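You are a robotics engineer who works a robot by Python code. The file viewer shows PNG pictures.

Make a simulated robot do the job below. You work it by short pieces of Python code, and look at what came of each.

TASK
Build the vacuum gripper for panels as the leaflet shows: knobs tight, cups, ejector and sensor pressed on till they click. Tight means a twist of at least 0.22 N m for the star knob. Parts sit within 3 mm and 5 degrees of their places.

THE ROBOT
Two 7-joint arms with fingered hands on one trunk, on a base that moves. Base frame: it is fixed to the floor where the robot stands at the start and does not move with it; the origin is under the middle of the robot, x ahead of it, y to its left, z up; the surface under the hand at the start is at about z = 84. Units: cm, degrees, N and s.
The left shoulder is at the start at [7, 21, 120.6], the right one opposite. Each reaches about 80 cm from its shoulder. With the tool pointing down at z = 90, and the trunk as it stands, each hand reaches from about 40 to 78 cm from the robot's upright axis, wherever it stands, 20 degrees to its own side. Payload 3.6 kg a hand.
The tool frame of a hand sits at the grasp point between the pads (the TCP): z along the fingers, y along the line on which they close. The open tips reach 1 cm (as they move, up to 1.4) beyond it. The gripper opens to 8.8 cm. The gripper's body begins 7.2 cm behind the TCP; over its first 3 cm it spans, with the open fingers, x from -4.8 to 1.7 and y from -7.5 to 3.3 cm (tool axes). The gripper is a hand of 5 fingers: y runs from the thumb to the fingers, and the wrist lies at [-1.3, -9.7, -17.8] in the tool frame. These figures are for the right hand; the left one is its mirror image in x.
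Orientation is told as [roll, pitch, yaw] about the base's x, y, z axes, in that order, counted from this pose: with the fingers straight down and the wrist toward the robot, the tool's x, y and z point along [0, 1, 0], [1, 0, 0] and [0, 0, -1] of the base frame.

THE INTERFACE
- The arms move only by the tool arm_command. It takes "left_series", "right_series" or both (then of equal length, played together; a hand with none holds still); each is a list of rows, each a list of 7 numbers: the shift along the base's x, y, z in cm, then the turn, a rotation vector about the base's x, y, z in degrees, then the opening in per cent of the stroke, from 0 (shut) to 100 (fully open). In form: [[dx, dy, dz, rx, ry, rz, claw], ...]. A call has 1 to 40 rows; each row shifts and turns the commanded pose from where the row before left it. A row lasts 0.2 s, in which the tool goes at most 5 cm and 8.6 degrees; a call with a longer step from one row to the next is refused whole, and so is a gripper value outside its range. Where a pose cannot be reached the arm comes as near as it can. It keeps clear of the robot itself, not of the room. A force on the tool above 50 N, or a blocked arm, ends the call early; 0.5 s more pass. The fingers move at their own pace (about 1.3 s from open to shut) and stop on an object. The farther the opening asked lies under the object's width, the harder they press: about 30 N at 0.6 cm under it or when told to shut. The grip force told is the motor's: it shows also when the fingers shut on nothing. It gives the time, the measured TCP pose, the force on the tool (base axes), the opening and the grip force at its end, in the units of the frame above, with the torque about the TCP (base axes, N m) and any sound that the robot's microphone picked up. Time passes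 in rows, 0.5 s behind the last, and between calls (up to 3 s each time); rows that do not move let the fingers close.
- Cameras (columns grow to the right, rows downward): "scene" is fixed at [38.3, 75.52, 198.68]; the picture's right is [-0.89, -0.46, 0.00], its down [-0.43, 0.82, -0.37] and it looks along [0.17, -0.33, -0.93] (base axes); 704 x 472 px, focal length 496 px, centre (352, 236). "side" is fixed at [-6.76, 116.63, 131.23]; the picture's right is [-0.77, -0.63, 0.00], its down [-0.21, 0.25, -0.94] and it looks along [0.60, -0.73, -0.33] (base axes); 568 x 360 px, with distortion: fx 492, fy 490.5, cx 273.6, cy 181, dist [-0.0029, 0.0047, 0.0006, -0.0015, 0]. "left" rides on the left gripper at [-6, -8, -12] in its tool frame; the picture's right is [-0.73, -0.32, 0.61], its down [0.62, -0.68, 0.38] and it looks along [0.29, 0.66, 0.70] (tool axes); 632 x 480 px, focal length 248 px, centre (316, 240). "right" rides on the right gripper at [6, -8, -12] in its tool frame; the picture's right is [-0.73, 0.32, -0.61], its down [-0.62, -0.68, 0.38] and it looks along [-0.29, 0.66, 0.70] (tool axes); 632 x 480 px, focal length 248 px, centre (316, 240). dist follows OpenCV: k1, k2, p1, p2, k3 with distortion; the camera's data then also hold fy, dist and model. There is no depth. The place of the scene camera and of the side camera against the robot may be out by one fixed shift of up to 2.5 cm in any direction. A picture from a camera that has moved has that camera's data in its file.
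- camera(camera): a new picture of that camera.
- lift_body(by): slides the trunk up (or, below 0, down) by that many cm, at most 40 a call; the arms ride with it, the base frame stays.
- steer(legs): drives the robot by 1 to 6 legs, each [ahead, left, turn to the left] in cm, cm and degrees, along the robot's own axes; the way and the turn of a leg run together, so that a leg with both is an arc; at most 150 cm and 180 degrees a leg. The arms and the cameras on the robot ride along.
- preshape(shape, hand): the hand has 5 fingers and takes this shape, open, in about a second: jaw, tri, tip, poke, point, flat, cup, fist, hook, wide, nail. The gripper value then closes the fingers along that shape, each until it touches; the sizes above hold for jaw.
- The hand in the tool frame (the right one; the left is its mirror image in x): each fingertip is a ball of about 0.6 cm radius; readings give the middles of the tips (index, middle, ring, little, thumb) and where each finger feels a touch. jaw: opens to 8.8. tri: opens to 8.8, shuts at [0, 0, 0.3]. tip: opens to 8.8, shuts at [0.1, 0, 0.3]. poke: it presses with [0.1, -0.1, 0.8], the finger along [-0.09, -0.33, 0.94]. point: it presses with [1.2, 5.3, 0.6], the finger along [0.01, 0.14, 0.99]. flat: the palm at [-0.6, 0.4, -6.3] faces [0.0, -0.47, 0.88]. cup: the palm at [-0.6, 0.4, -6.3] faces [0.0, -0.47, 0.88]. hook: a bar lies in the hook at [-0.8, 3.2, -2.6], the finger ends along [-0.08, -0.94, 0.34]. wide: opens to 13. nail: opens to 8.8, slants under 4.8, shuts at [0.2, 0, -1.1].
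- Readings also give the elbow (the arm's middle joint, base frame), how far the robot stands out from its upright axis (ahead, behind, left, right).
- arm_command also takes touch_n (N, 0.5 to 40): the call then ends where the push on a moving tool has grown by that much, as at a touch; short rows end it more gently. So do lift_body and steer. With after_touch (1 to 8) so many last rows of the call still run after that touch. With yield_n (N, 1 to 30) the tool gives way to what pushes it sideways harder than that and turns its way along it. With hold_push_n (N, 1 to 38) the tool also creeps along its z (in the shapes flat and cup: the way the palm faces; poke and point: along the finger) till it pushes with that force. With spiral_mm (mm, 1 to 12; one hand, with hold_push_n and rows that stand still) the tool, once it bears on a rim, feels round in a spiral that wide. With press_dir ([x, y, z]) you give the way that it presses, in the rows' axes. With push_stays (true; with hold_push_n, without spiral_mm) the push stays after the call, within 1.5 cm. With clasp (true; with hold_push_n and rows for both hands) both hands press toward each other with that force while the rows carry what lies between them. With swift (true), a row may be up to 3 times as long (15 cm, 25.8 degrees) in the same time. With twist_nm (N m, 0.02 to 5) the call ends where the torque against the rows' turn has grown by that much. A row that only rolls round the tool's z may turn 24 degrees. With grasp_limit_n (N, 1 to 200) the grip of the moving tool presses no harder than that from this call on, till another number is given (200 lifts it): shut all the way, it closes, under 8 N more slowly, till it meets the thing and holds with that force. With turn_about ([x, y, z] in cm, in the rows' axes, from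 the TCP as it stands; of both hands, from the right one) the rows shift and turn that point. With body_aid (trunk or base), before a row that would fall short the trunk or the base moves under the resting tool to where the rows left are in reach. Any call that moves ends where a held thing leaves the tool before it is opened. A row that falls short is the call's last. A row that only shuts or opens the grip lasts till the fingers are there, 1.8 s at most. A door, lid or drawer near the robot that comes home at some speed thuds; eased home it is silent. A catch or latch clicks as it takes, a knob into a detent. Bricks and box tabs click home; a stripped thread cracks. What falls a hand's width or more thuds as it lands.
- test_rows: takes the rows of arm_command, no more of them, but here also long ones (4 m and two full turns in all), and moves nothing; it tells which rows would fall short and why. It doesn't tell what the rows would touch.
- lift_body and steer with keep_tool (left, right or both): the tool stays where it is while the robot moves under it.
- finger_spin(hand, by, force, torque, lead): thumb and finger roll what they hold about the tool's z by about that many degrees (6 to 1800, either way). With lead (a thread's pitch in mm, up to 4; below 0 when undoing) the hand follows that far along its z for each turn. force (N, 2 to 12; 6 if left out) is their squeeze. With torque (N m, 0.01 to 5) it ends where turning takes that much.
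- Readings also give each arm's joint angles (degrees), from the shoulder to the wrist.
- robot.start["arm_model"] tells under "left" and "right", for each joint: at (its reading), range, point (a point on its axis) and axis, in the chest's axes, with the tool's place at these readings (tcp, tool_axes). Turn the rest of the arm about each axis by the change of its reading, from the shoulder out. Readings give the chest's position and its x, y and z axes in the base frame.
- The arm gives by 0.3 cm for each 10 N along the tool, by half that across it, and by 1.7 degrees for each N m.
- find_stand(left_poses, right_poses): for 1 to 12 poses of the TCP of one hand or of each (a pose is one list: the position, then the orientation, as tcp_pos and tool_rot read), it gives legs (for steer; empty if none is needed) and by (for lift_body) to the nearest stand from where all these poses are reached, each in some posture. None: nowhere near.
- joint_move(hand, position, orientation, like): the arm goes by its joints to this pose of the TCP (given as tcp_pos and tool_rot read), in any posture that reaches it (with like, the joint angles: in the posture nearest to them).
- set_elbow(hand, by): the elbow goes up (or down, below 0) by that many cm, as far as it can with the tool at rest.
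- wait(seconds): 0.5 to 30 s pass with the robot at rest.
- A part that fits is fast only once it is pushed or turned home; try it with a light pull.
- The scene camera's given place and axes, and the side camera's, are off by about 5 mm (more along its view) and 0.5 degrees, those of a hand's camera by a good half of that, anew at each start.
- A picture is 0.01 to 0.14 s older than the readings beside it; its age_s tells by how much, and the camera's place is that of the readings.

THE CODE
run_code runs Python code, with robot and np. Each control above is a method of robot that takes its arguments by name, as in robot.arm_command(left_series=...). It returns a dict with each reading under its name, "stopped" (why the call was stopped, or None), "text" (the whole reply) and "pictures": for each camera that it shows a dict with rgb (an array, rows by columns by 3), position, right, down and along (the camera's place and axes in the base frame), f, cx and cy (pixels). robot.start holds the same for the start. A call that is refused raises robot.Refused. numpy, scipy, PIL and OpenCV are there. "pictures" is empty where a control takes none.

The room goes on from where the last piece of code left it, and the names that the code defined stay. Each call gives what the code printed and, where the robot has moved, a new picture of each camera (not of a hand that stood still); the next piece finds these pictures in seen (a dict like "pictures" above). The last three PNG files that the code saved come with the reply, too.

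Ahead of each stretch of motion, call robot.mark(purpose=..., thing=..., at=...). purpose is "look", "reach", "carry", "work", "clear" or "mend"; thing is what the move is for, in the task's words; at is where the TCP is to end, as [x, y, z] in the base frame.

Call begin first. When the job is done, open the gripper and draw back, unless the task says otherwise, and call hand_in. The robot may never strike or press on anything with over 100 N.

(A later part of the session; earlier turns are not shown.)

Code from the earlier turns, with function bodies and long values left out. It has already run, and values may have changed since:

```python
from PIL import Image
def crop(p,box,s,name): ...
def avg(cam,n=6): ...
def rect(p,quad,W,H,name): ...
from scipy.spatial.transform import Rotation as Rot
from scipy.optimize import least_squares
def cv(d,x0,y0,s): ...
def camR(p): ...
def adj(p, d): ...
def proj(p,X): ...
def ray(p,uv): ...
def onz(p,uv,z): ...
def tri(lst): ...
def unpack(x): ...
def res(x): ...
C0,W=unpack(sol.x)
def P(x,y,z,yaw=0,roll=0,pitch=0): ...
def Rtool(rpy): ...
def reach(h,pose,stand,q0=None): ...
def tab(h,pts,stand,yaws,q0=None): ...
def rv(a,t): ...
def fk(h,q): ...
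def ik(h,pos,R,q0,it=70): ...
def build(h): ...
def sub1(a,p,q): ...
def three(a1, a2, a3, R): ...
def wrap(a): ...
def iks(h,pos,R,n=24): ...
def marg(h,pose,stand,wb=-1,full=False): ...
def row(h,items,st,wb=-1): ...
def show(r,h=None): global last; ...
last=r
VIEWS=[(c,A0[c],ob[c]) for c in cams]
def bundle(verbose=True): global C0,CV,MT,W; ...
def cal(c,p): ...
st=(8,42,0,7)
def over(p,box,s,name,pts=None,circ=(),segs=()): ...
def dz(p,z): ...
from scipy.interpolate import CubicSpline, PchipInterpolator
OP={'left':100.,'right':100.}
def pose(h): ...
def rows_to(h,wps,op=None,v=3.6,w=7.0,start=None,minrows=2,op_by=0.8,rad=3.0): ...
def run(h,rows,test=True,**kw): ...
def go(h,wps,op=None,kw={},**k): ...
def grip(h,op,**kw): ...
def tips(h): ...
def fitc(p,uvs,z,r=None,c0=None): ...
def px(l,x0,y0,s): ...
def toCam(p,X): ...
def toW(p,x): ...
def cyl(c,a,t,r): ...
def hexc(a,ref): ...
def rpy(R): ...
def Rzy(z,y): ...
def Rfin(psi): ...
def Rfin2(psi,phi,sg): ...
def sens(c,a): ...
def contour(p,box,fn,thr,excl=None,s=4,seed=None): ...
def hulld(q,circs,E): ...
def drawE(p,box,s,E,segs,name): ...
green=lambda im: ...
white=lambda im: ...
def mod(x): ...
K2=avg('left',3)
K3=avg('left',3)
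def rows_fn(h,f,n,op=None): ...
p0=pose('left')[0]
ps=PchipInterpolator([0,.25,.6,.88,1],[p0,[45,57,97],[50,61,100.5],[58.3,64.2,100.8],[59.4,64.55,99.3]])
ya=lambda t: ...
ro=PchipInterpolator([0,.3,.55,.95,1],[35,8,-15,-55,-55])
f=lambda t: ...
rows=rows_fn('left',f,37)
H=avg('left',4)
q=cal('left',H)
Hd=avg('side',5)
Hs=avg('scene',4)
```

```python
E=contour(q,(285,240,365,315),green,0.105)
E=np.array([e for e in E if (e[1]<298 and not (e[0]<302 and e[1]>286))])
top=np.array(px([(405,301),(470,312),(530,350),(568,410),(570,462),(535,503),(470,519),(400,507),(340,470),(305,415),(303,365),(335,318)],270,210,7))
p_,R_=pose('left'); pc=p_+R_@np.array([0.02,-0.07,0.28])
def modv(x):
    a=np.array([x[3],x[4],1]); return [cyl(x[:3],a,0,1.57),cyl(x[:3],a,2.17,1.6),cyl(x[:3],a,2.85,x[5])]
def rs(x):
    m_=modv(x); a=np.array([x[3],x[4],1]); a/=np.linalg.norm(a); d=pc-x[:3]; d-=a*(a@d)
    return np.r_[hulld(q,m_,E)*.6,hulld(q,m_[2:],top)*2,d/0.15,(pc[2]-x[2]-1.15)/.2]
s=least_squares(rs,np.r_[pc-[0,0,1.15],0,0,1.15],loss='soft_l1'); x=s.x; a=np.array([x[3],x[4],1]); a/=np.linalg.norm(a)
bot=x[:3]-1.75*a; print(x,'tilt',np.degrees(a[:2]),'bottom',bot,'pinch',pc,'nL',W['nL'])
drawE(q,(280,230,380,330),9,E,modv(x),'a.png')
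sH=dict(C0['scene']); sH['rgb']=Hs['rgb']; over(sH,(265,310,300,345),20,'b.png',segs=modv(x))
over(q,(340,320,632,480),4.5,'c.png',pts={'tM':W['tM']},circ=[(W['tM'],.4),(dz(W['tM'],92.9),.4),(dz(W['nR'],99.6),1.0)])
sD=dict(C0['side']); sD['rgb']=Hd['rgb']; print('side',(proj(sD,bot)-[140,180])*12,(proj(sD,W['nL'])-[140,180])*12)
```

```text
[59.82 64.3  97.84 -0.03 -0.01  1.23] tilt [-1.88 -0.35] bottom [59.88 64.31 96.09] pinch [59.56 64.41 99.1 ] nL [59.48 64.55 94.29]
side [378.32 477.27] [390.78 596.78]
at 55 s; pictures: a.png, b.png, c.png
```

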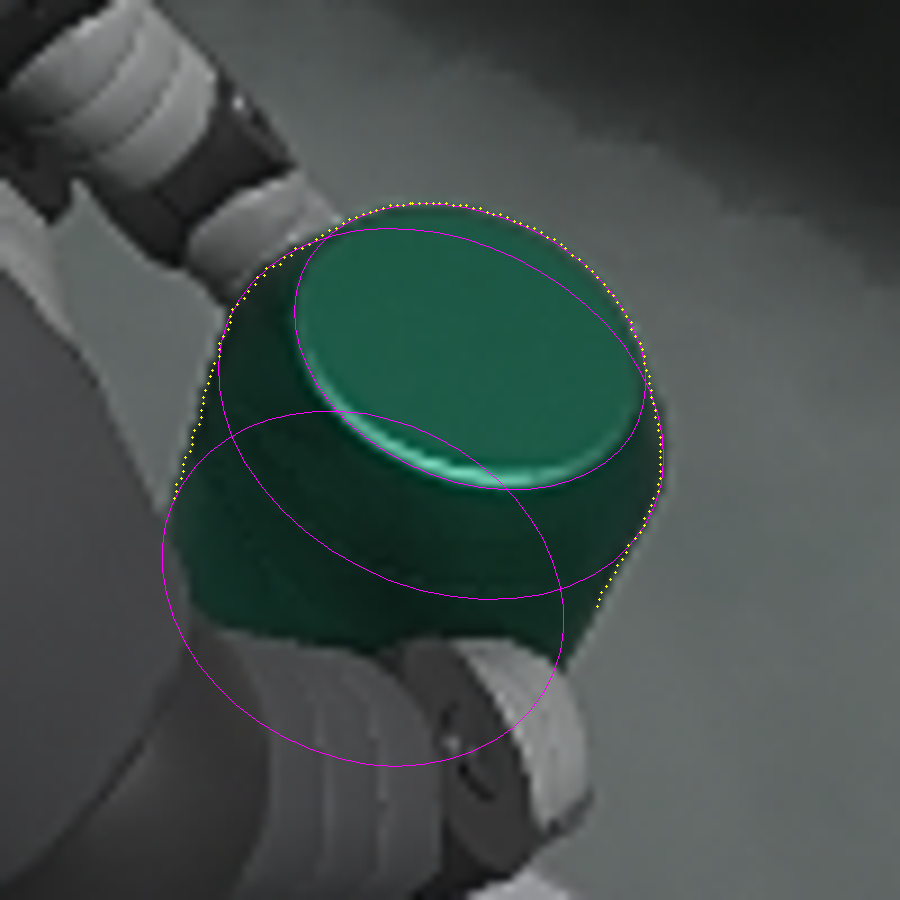

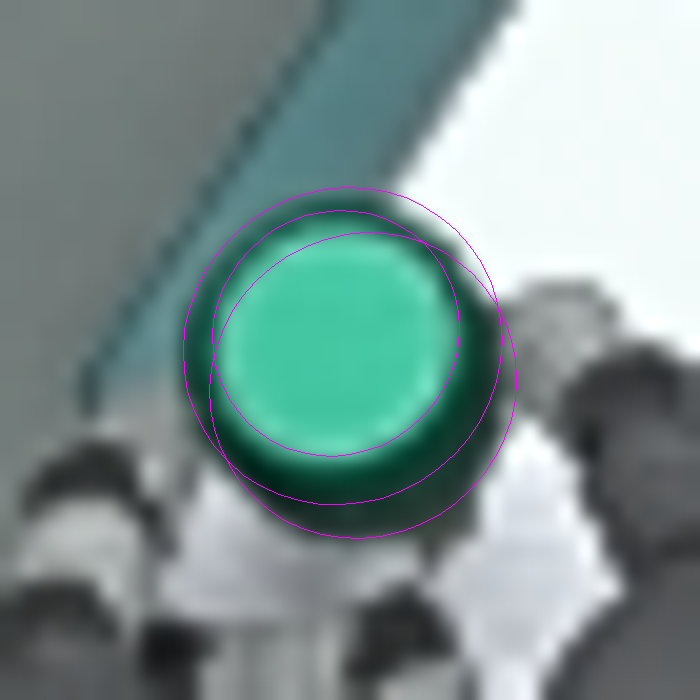

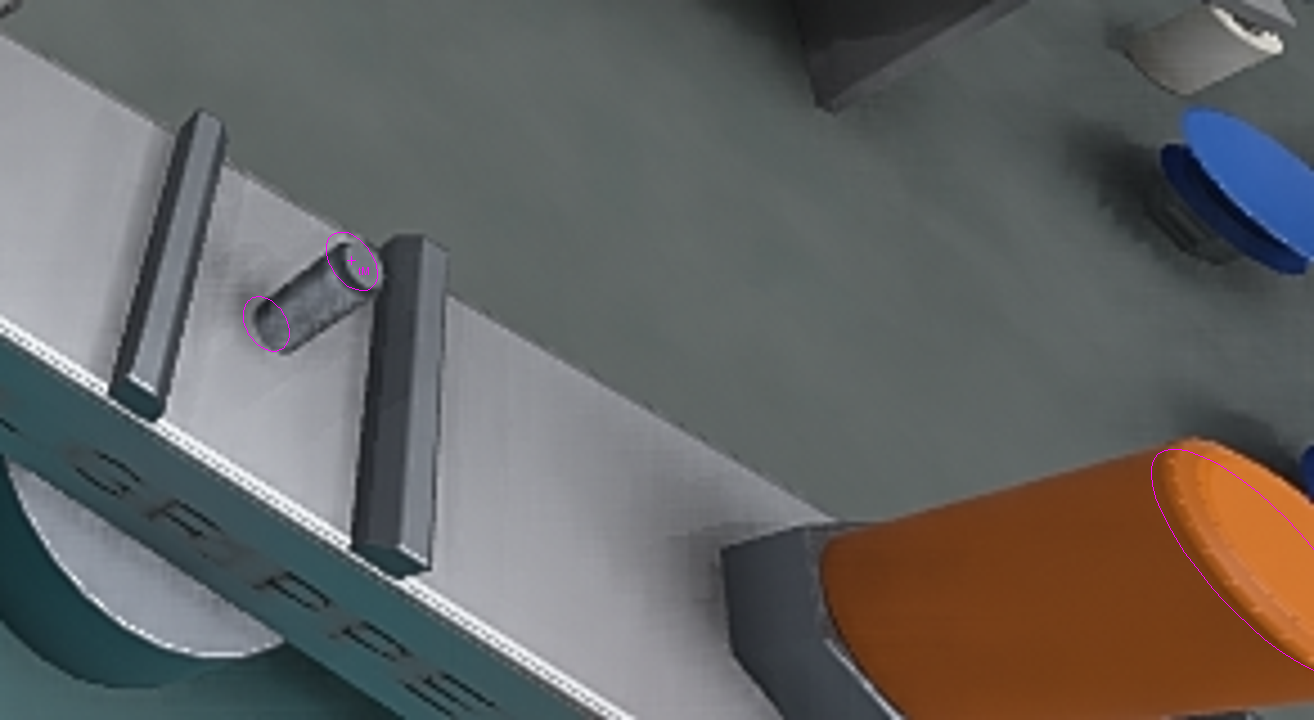

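```python
robot.mark(purpose='work',thing='sensor',at=[59.1,64.8,96.0])
rows=[[-0.2,0.1,-0.5,0,0,0,0]]*2+[[0,0,-0.4,0,0,0,0]]*2+[[0,0,-0.25,0,0,0,0]]*7
run('left',rows,touch_n=5); tips('left')
H2=avg('left',3); q2=cal('left',H2)
Image.fromarray(np.hstack([np.array(crop(x,(260,220,390,350),5,'a.png')) for x in (H,H2)])).save('a.png')
```

```text
t 58.4 stopped: None
  left [59.03, 64.9, 95.72] [-55.0, 0.2, 41.8] F [0.5, 0.3, 3.5] T [-0.02, -0.01, 0.0] w 2.82 g 6.3 q [3.1, 54.9, -31.4, 118.8, -4.4, -41.6, 128.2]
  > left joints allow a turn about the tool's z of: [330.0, -90.0]
  tips [[-0.04, 1.95, 0.27], [0.71, -0.22, -4.56], [2.11, -0.47, -5.22], [3.13, -0.6, -5.75], [-0.11, -2.11, 0.33]] [('left_touch', [[-0.1, 1.54, 0.35], None, None, None, [-0.23, -1.65, 0.32]])]
at 58 s; pictures: scene, left, side, a.png
```

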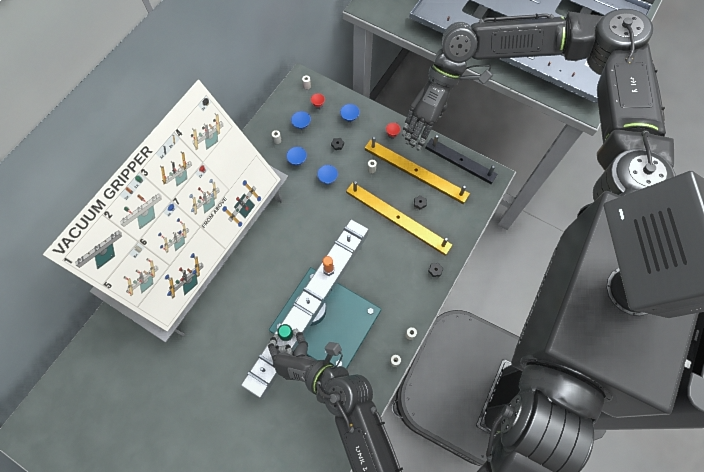

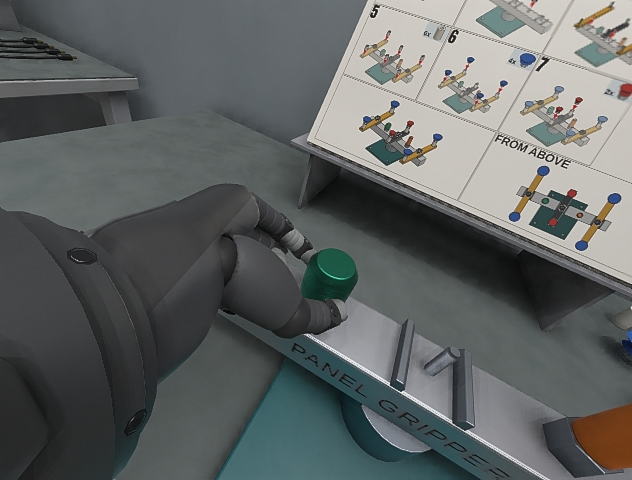

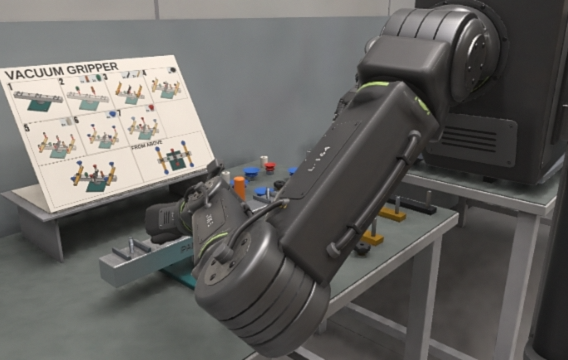

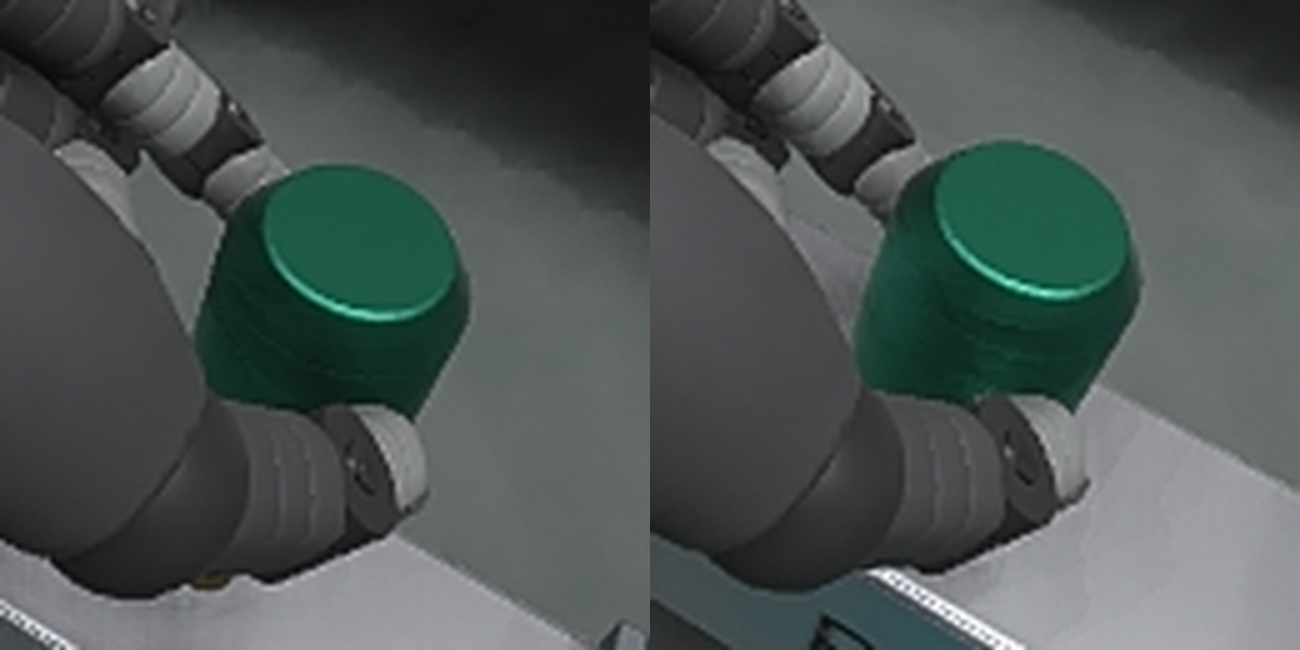

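```python
def fitsens(q,top):
    E=contour(q,(285,235,370,315),green,0.105); E=np.array([e for e in E if (e[1]<296 and not (e[0]<303 and e[1]>284))])
    p_,R_=pose('left'); pc=p_+R_@np.array([-0.1,-0.07,0.3])
    def rs(x):
        m_=modv(x); a=np.array([x[3],x[4],1]); a/=np.linalg.norm(a); d=pc-x[:3]; d-=a*(a@d)
        return np.r_[hulld(q,m_,E)*.6,hulld(q,m_[2:],top)*2,d/0.15,(x[5]-1.23)/.01]
    x=least_squares(rs,np.r_[pc-[0,0,1.15],0,0,1.15],loss='soft_l1').x; a=np.array([x[3],x[4],1]); a/=np.linalg.norm(a)
    print('tilt',np.degrees(a[:2]),'bottom',x[:3]-1.75*a)
fitsens(q2,np.array(px([(360,141),(420,158),(468,205),(481,255),(455,290),(405,302),(345,287),(298,240),(284,195),(310,152)],260,220,5)))
run('left',[[0,0,0,0,0,0,0]]*2+[[0,0,-0.12,0,0,0,0]]*6,touch_n=9,grasp_limit_n=13); tips('left')
H3=avg('left',3)
Image.fromarray(np.hstack([np.array(crop(x,(260,220,390,350),5,'a.png')) for x in (H2,H3)])).save('a.png')
```

```text
tilt [-2.31 -1.32] bottom [59.55 64.35 92.93]
t 60.4 stopped: None
  left [58.99, 64.76, 95.41] [-55.2, -0.2, 41.8] F [0.0, 3.5, 9.9] T [-0.02, -0.06, -0.01] w 2.62 g 13.0 q [3.4, 55.1, -32.2, 118.1, -5.6, -40.8, 129.4]
  > left joints allow a turn about the tool's z of: [330.0, -100.0]
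  > heard: snap
  tips [[-0.04, 1.95, 0.27], [0.65, -0.17, -4.97], [2.03, -0.25, -5.5], [3.05, -0.49, -5.85], [-0.18, -1.91, 0.22]] [('left_touch', [[-0.04, 1.62, 0.45], None, None, None, [-0.22, -1.45, 0.28]])]
at 60 s; pictures: scene, left, side, a.png
```

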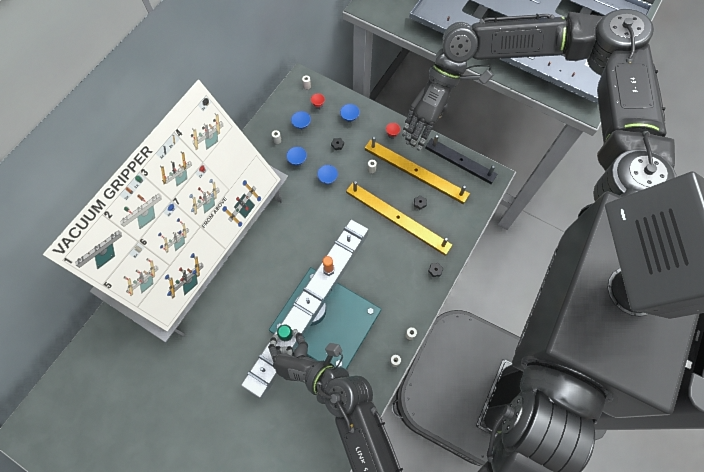

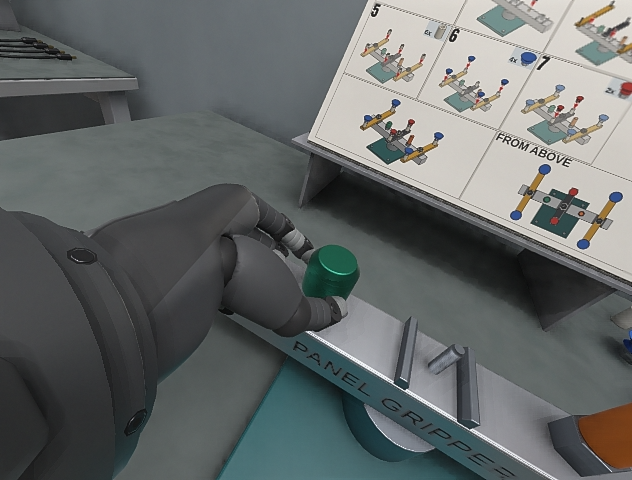

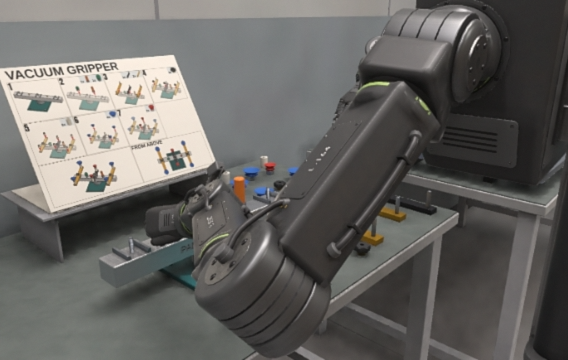

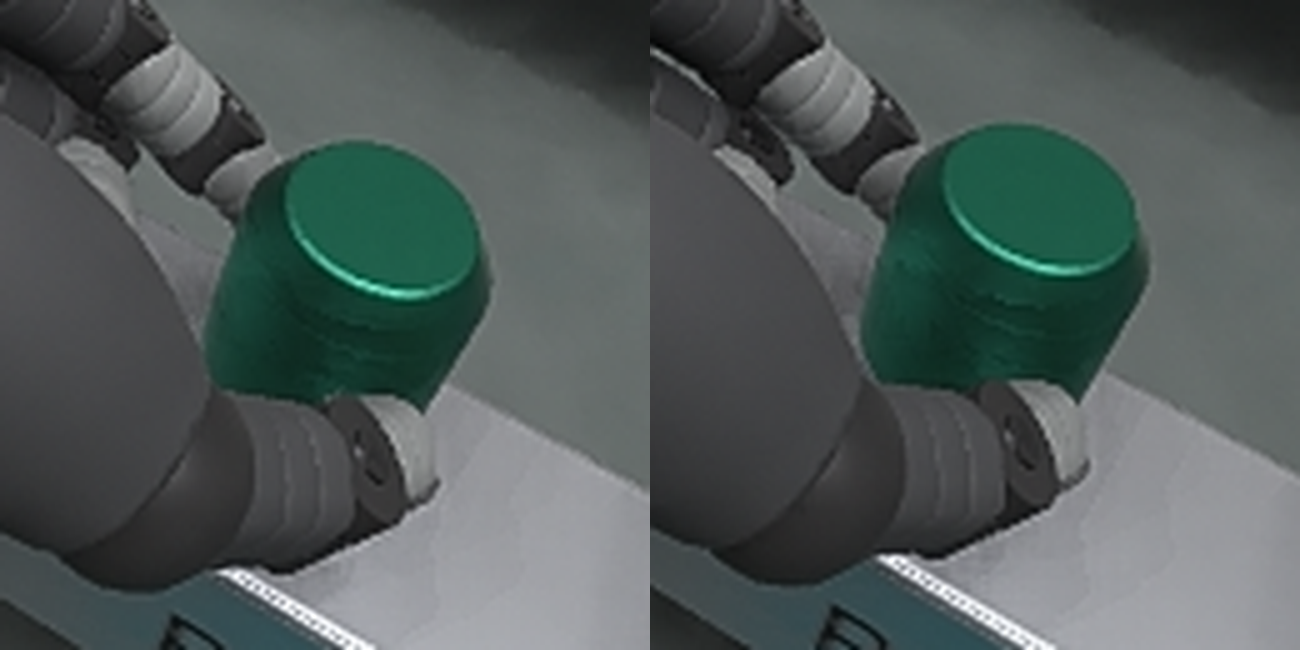

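```python
robot.mark(purpose='work',thing='sensor',at=[59.0,64.8,95.8])
run('left',[[0,0,0.13,0,0,0,0]]*8,touch_n=12); tips('left')
H4=avg('left',2)
Image.fromarray(np.hstack([np.array(crop(x,(260,220,480,440),3,'a.png')) for x in (H3,H4)])).save('a.png')
def yawof(a,b): d=W[a]-W[b]; return np.degrees(np.arctan2(d[1],d[0]))
print(yawof('Af','An'),yawof('Bf','Bn'),yawof('Cf','Cn'),yawof('tL','tR')-90,W['Ah'],(W['Af']+W['An'])/2,W['Bh'],(W['Bf']+W['Bn'])/2,W['Ch'],(W['Cf']+W['Cn'])/2)
```

```text
t 62.4 stopped: None
  left [59.22, 64.99, 95.83] [-54.9, 0.4, 42.0] F [0.4, 0.6, -5.4] T [-0.05, 0.03, 0.04] w 2.45 g 13.0 q [3.9, 55.5, -32.3, 119.1, -4.3, -42.1, 128.9]
  > left joints allow a turn about the tool's z of: [330.0, -90.0]
  tips [[0.01, 1.83, 0.3], [0.65, -0.17, -4.97], [2.03, -0.25, -5.5], [3.04, -0.53, -6.06], [0.21, -1.91, 0.15]] [('left_touch', [[0.0, 1.57, 0.37], None, None, None, [0.17, -1.45, 0.26]])]
-7.438466074968622 -4.864533788737139 -5.09811299519547 -3.4291798712987998 [51.29 25.19 85.41] [51.31 25.15 89.57] [53.   10.81 85.4 ] [53.   10.82 89.55] [43.79  2.46 85.41] [43.77  2.41 89.49]
at 62 s; pictures: scene, left, side, a.png
```

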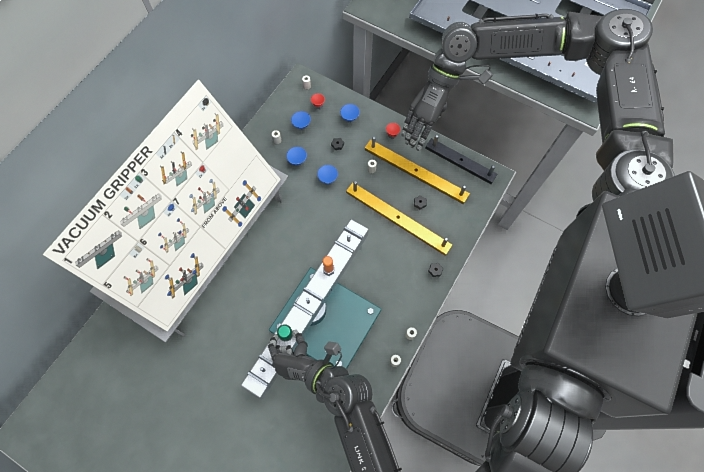

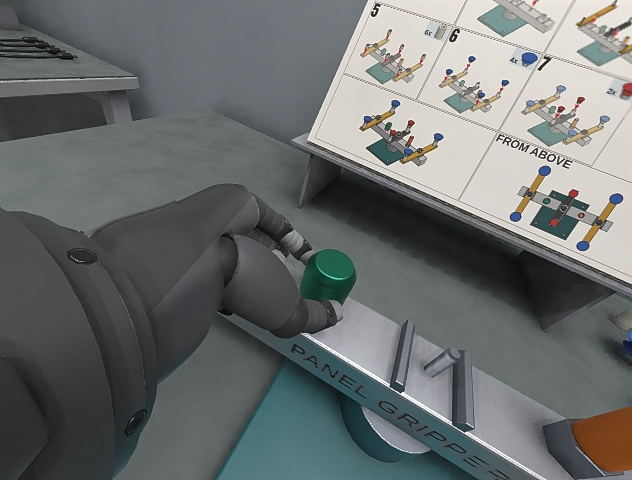

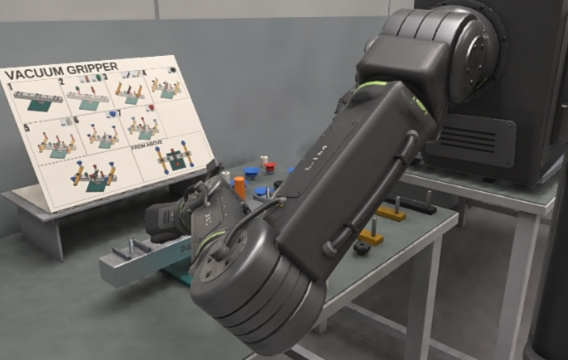

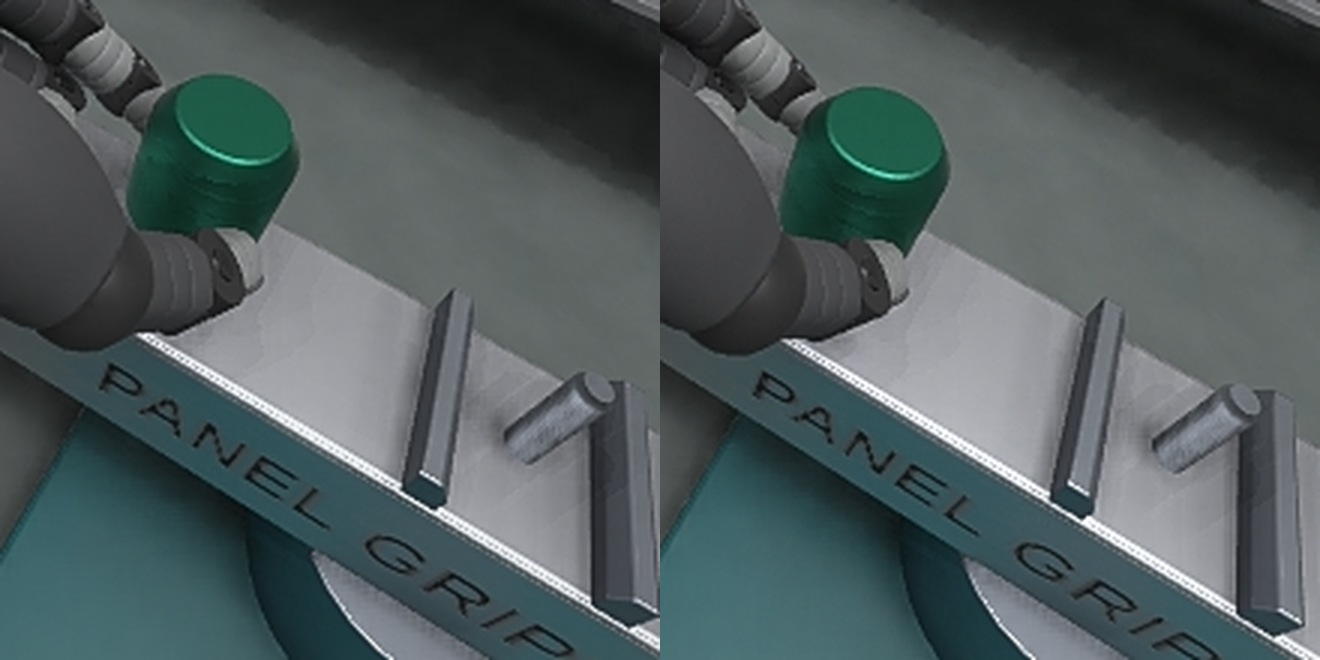

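```python
crop(H,(330,0,632,285),4.6,'b.png')
robot.mark(purpose='clear',thing='sensor',at=[56.5,66.5,101])
grip('left',58)
p0,R_=pose('left'); Ah=W['Ah']
ps=PchipInterpolator([0,.2,.45,.75,1],[p0,p0-3*R_[:,2]+[0,0,3.5],[51,56,103],[49.5,36,101],[Ah[0],Ah[1]+.5,92.5]])
ya=PchipInterpolator([0,.12,.9,1],[42,38,-95,-97.4]); ro=PchipInterpolator([0,.12,.4,.7,1],[-55,-53,-25,-4,0])
f=lambda t:(ps(t),Rtool([float(ro(t)),0,float(ya(t))]))
rows=rows_fn('left',f,32); print(max(np.linalg.norm(r[3:6]) for r in rows),max(np.linalg.norm(r[:3]) for r in rows))
robot.mark(purpose='reach',thing='first yellow arm',at=[51.3,25.2,85.3])
run('left',rows)
r=show(robot.preshape(shape='tri',hand='left'),'left'); OP['left']=100
B0=avg('left',3); q=cal('left',B0)
over(q,(200,60,632,420),3.3,'a.png',pts={k:W[k] for k in ['Ah','An','Af','k2','k3','Bh','Bn','Ch','Cn']})
```

```text
t 64.6 stopped: None
  left [59.21, 64.96, 95.86] [-54.8, 0.5, 42.0] F [0.1, -0.6, 0.2] T [0.06, 0.01, -0.03] w 5.22 g 0.1 q [4.0, 55.5, -32.3, 119.0, -4.1, -42.1, 128.8]
  > left joints allow a turn about the tool's z of: [330.0, -90.0]
8.598425519527975 2.5702431775656467
t 71.4 stopped: None
  left [51.1, 25.44, 92.62] [0.0, -0.1, -97.8] F [-0.2, -0.5, -0.3] T [0.0, 0.0, 0.0] w 5.23 g 0.1 q [56.6, 2.6, -76.1, 76.9, 74.1, -60.4, -33.2]
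  > left joints allow a turn about the tool's z of: [50.0, -70.0]
t 72.3 stopped: None
  left [51.1, 25.44, 92.62] [0.1, -0.1, -97.8] F [0.1, 0.1, 0.0] T [-0.03, 0.01, -0.02] w 8.09 g 0.1 q [56.6, 2.6, -76.1, 76.9, 74.0, -60.4, -33.2]
at 73 s; pictures: scene, left, side, b.png, a.png
```

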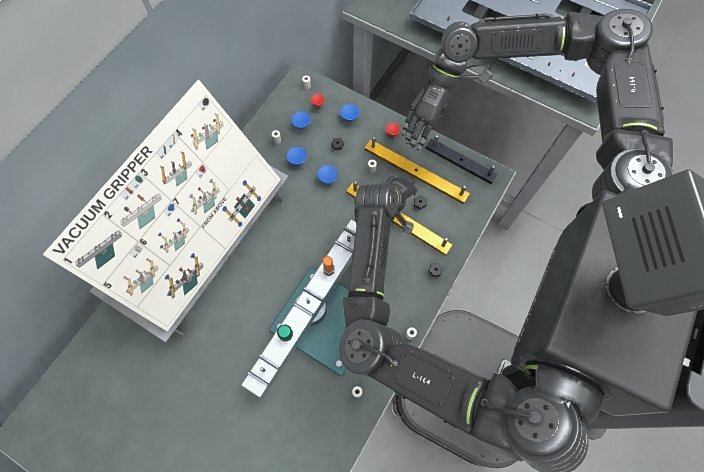

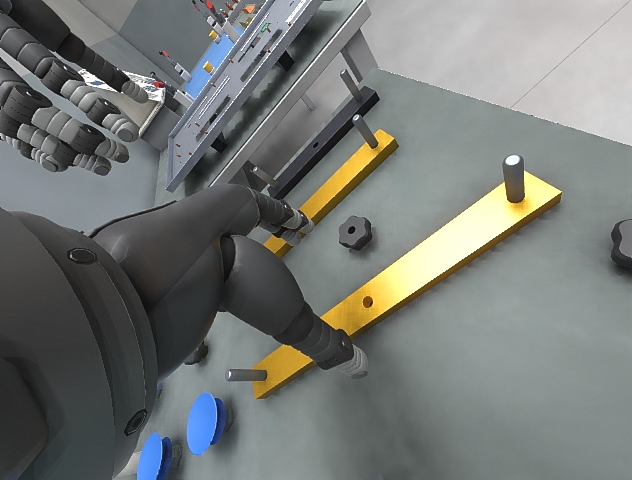

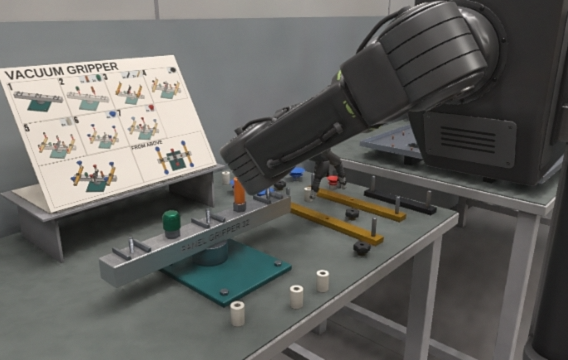

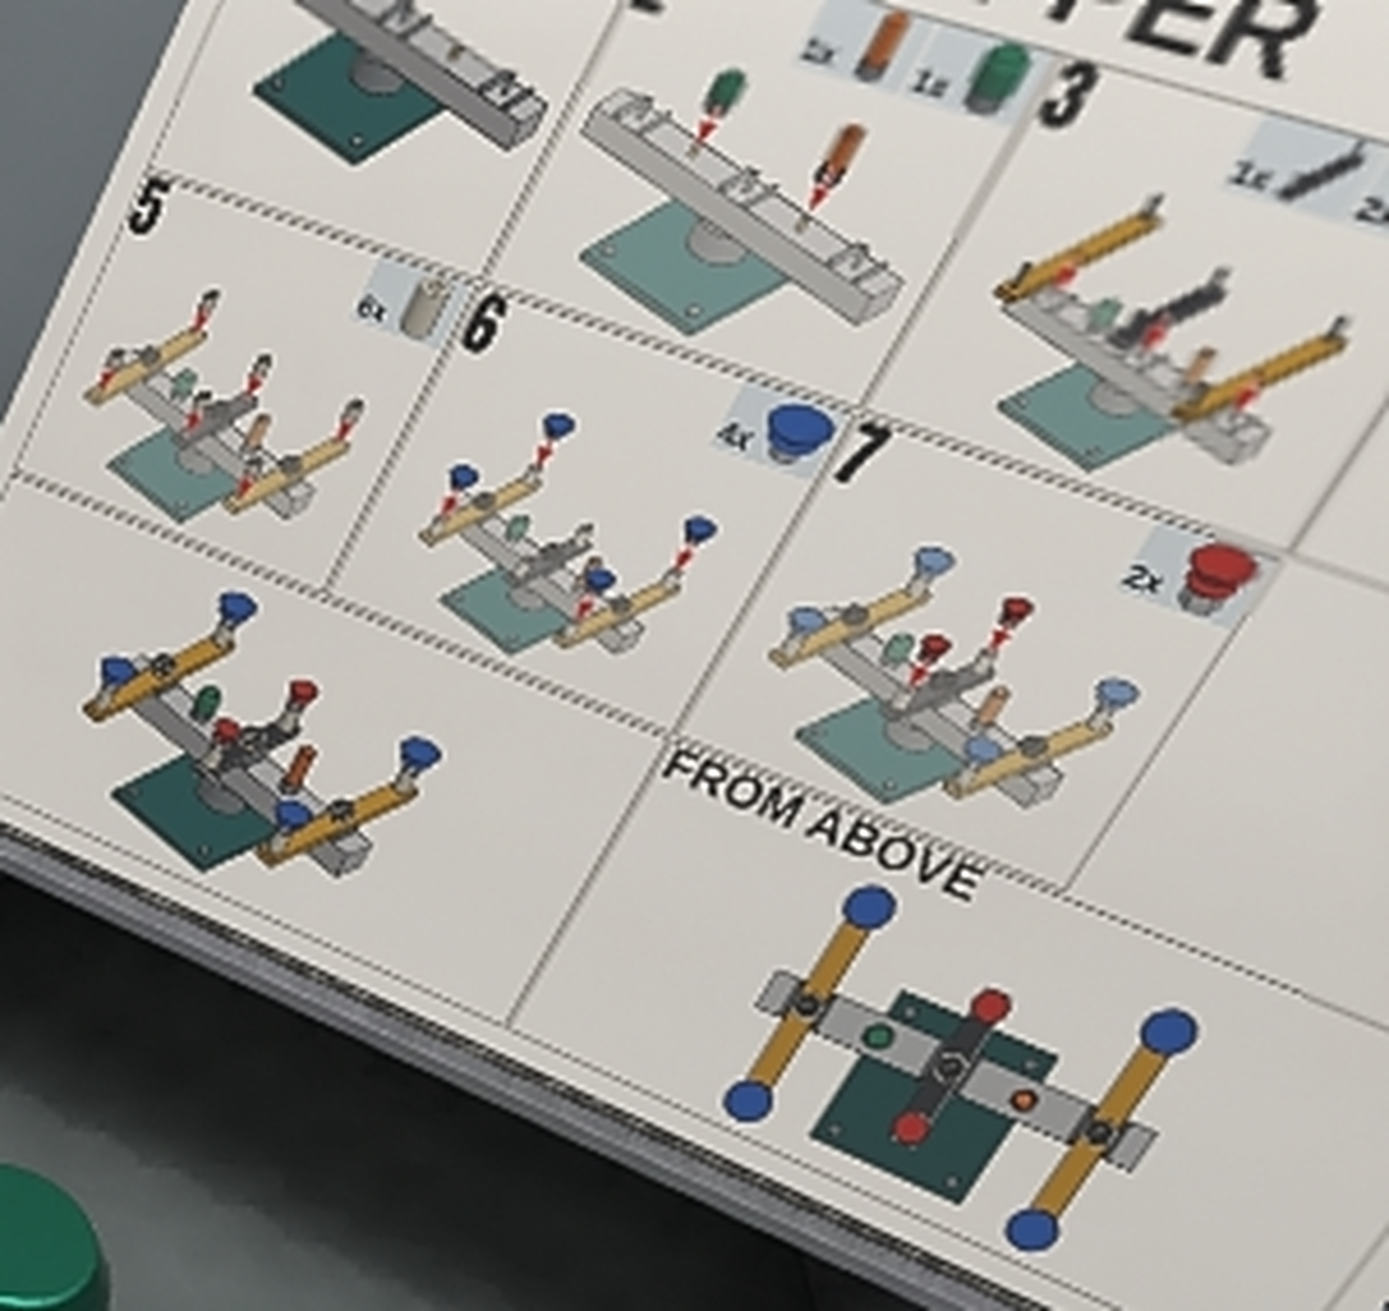

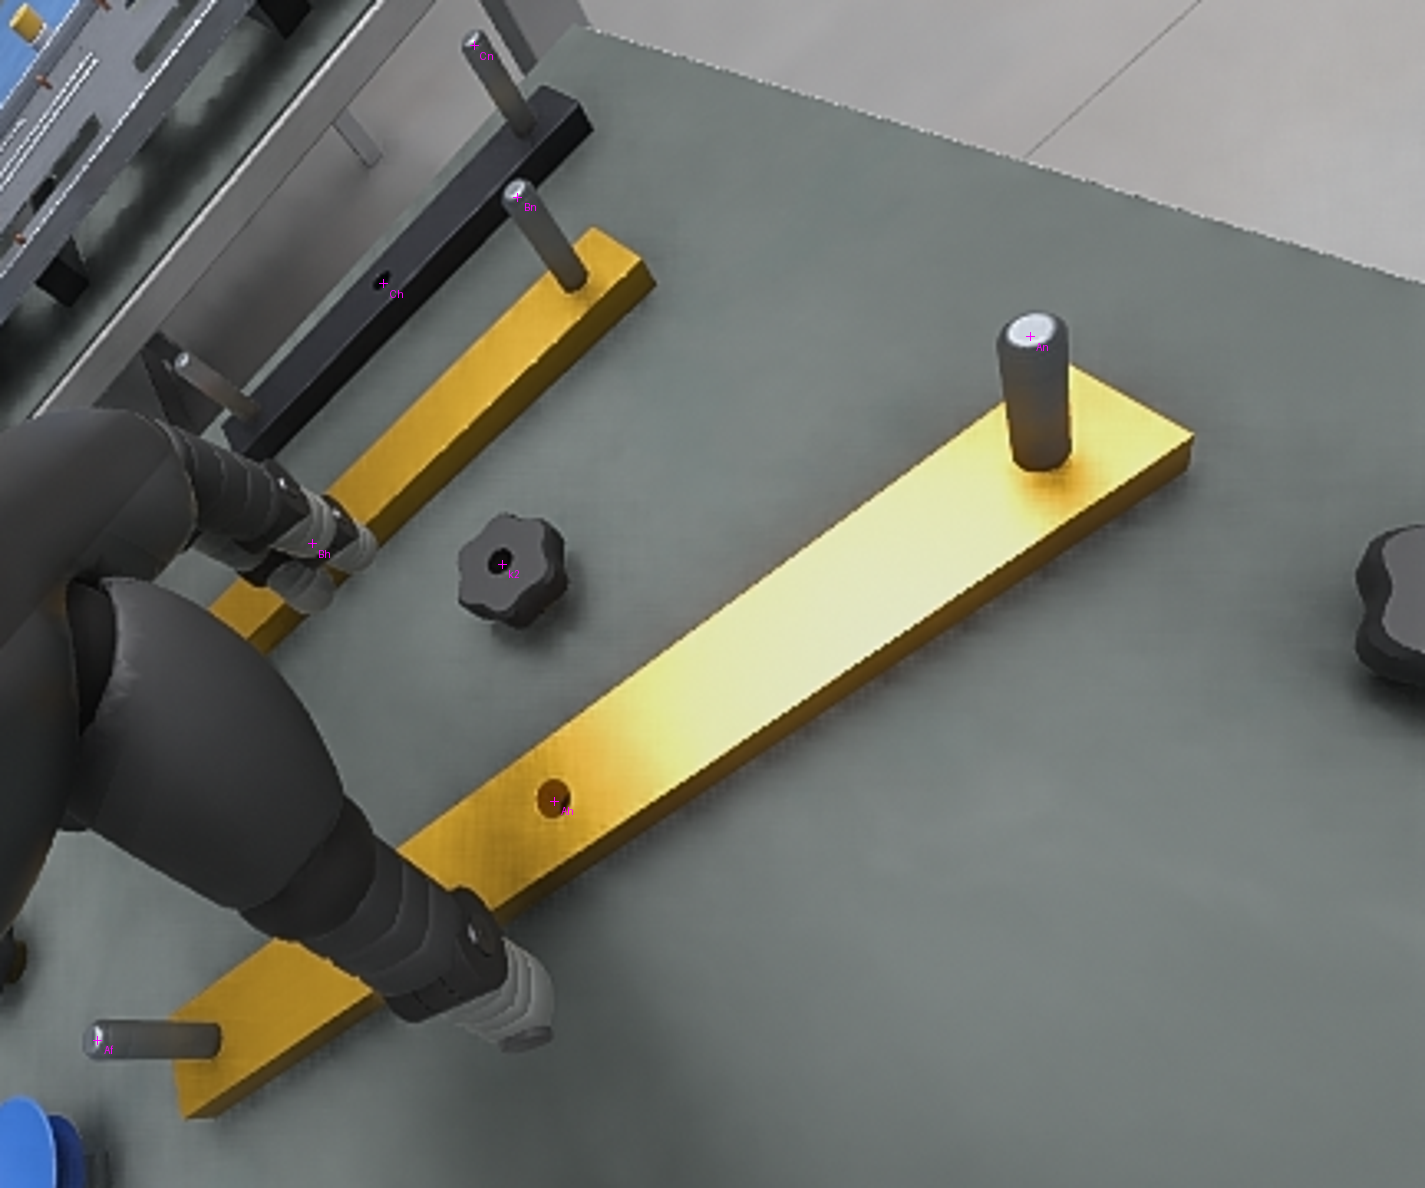

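```python
VIEWS.append(('left',B0,cv(dict(Ah=(553,798),An=(1031,330),Af=(94,1039),k2=(500,561),Bn=(516,190),Cn=(473,40),Ch=(381,280),Cf=(183,361)),200,60,3.3))); bundle()
q=CV[-1]; c1,c2,c3=[onz(q,u,W['Ah'][2]) for u in px([(1072,364),(1194,436),(186,1118)],200,60,3.3)]
print('width',np.linalg.norm(c1-c2),'len',np.linalg.norm(c2-c3))
for z in (84.2,84.0,83.8): print(z,(proj(q,dz(c2,z))-[200,60])*3.3)
Ah=W['Ah']; print(Ah)
go('left',[(Ah[0],Ah[1],88.5,-97.4),(Ah[0],Ah[1],85.2,-97.4)],op=52,v=2,op_by=.5)
grip('left',0,grasp_limit_n=14); tips('left')
B1=avg('left',3); q=cal('left',B1)
over(q,(150,20,632,420),3,'a.png',pts={k:W[k] for k in ['Ah','An','Af','k2','Bn','Ch','Cn']})
```

```text
cost 67.9 {'scene': [0.09, -0.09, -0.03, -0.27, 0.07, -0.15], 'side': [-0.1, -0.02, -0.15, -0.05, 0.15, 0.22], 'left': [0.16, 0.28, -0.39, -0.09, -0.02, 0.06], 'right': [-0.15, 0.2, 0.43, 0.28, 0.03, 0.13], 'shift': [0.07, -0.24, 1.02]}
per view [[ 0.01  0.01  0.01  0.08 -0.01  0.02]
 [ 0.03 -0.01  0.01 -0.    0.   -0.04]
 [ 0.04  0.06  0.08 -0.05  0.06  0.02]]
left {'og': [-0.1, -0.1], 'tM': [0.0, 0.1], 'bo1': [0.2, -0.1]}
left {'Ah': [-0.1, 0.0], 'An': [0.0, -0.1], 'Af': [-0.1, -0.1], 'k2': [0.1, -0.1], 'Bn': [-0.1, 0.4], 'Cn': [-0.1, -0.1], 'Ch': [0.2, -0.1], 'Cf': [0.3, 0.1]}
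width 2.730934660524148 len 29.59562843975758
84.2 [1189.04  467.05]
84.0 [1188.28  471.86]
83.8 [1187.52  476.58]
[51.27 25.19 85.42]
t 77.4 stopped: None
  left [51.32, 25.23, 85.23] [-0.3, -0.1, -97.3] F [0.2, 0.2, 0.1] T [0.02, -0.01, 0.01] w 4.49 g 0.1 q [51.2, -1.0, -78.7, 64.3, 74.8, -53.3, -43.0]
  > left joints allow a turn about the tool's z of: [30.0, -90.0]
t 79.2 stopped: None
  left [51.31, 25.24, 85.19] [-0.3, -0.1, -97.3] F [-0.2, -0.1, -0.2] T [0.0, 0.03, -0.05] w 2.49 g 13.9 q [51.1, -1.0, -78.7, 64.3, 74.8, -53.2, -43.1]
  > left joints allow a turn about the tool's z of: [30.0, -90.0]
  tips [[-0.64, 1.91, 0.31], [0.73, 1.89, 0.28], [2.08, -0.64, -5.07], [3.04, -0.68, -5.58], [0.02, -1.94, 0.16]] [('left_touch', [[-0.76, 1.42, 0.23], [0.81, 1.56, 0.33], None, None, [-0.09, -1.42, 0.25]])]
at 79 s; pictures: scene, left, side, a.png
```

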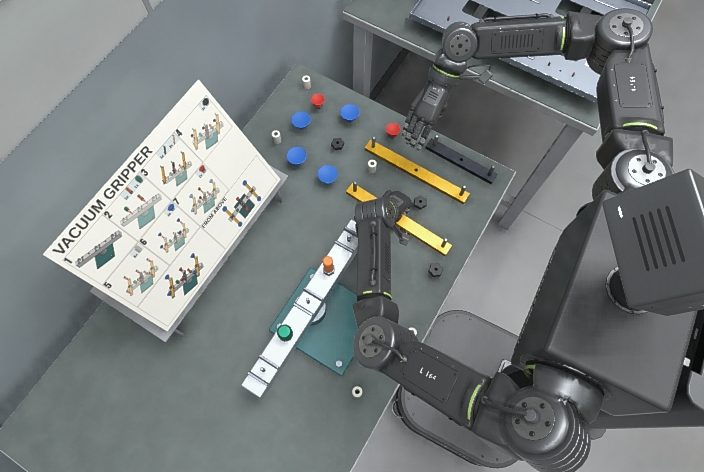

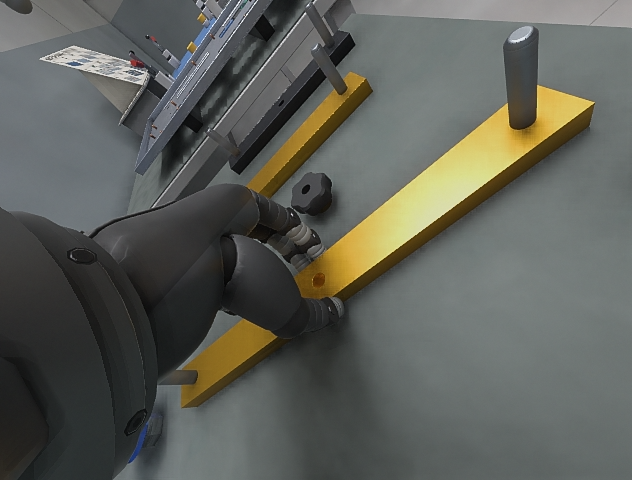

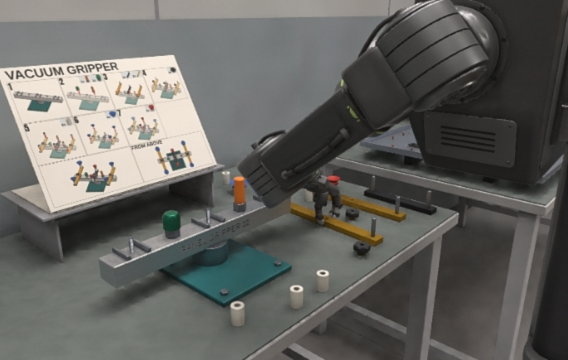

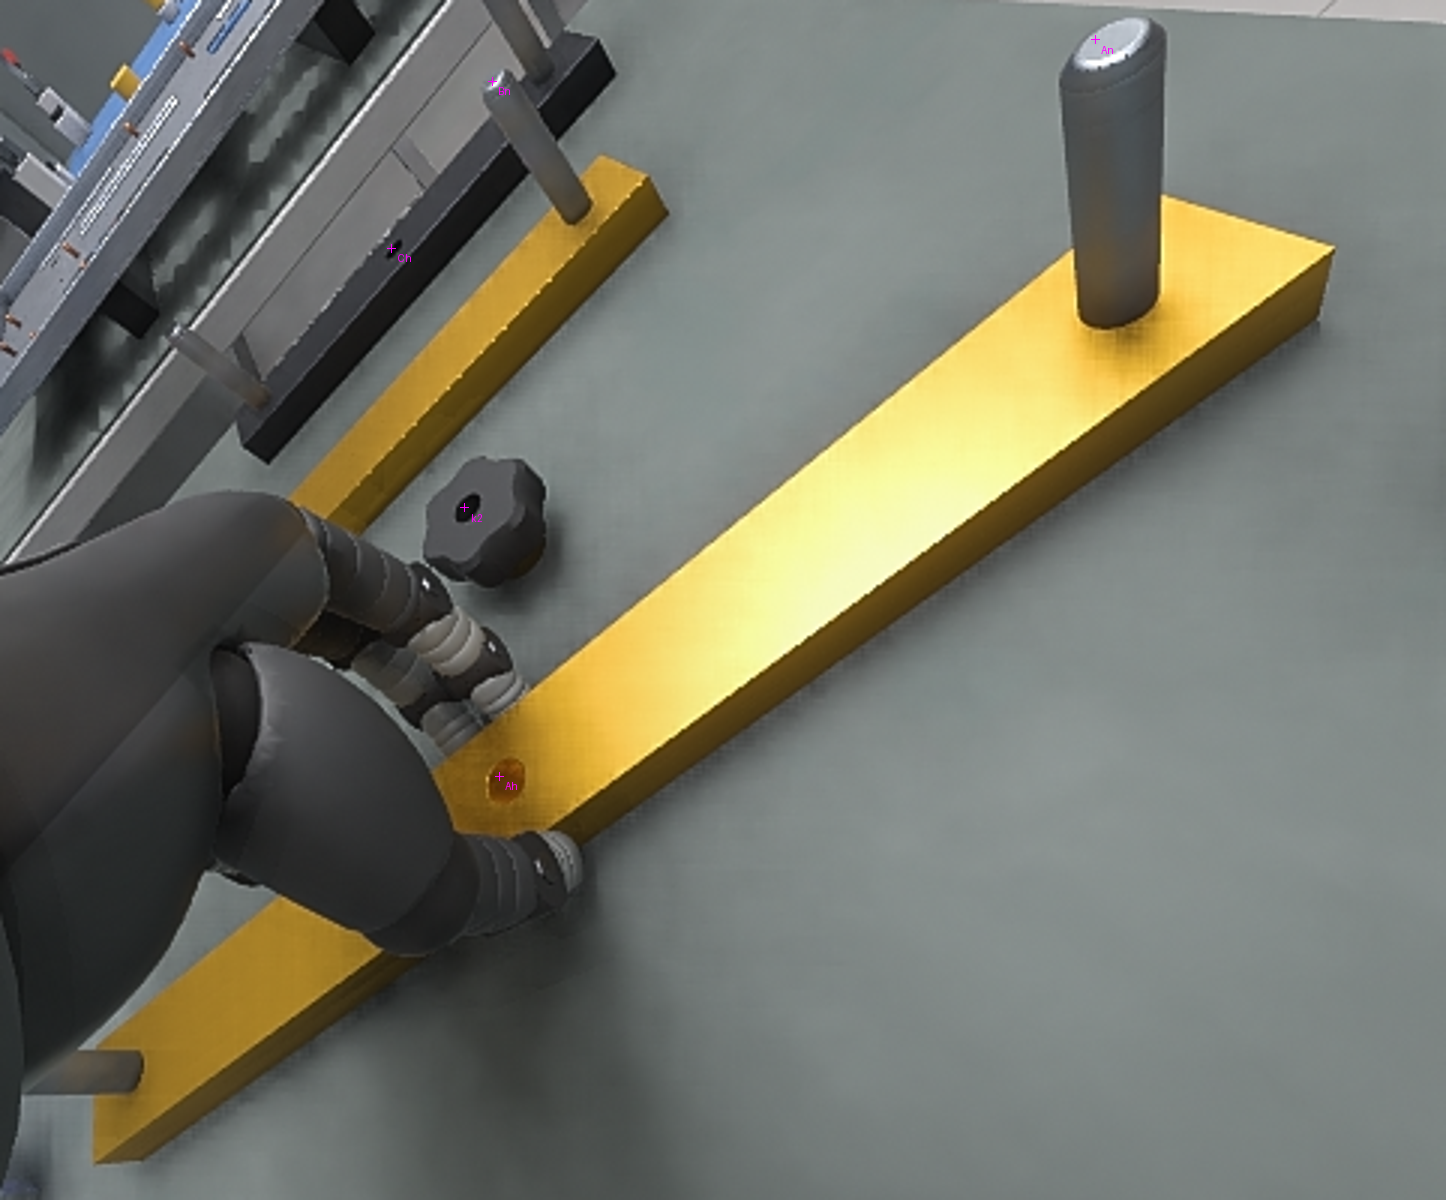

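```python
robot.mark(purpose='carry',thing='first yellow arm',at=[59.9,73.1,94.7])
p,_=pose('left'); go('left',[p+[0,0,2.5]],v=1.0); tips('left')
B2=avg('left',3)
Image.fromarray(np.hstack([np.array(crop(x,(150,0,632,420),1.6,'a.png')) for x in (B1,B2)])).save('a.png')
```

```text
t 80.9 stopped: None
  left [51.37, 25.33, 87.71] [-0.3, 0.0, -97.2] F [0.7, -0.1, -2.7] T [-0.01, -0.01, 0.01] w 2.5 g 13.9 q [53.0, 0.4, -78.0, 69.1, 74.1, -55.6, -39.1]
  > left joints allow a turn about the tool's z of: [40.0, -80.0]
  tips [[-0.64, 1.91, 0.31], [0.73, 1.89, 0.28], [2.03, -0.42, -5.55], [3.1, -0.51, -5.88], [0.02, -1.94, 0.16]] [('left_touch', [[-0.65, 1.44, 0.33], [0.78, 1.49, 0.34], None, None, [-0.05, -1.45, 0.12]])]
at 81 s; pictures: scene, left, side, a.png
```

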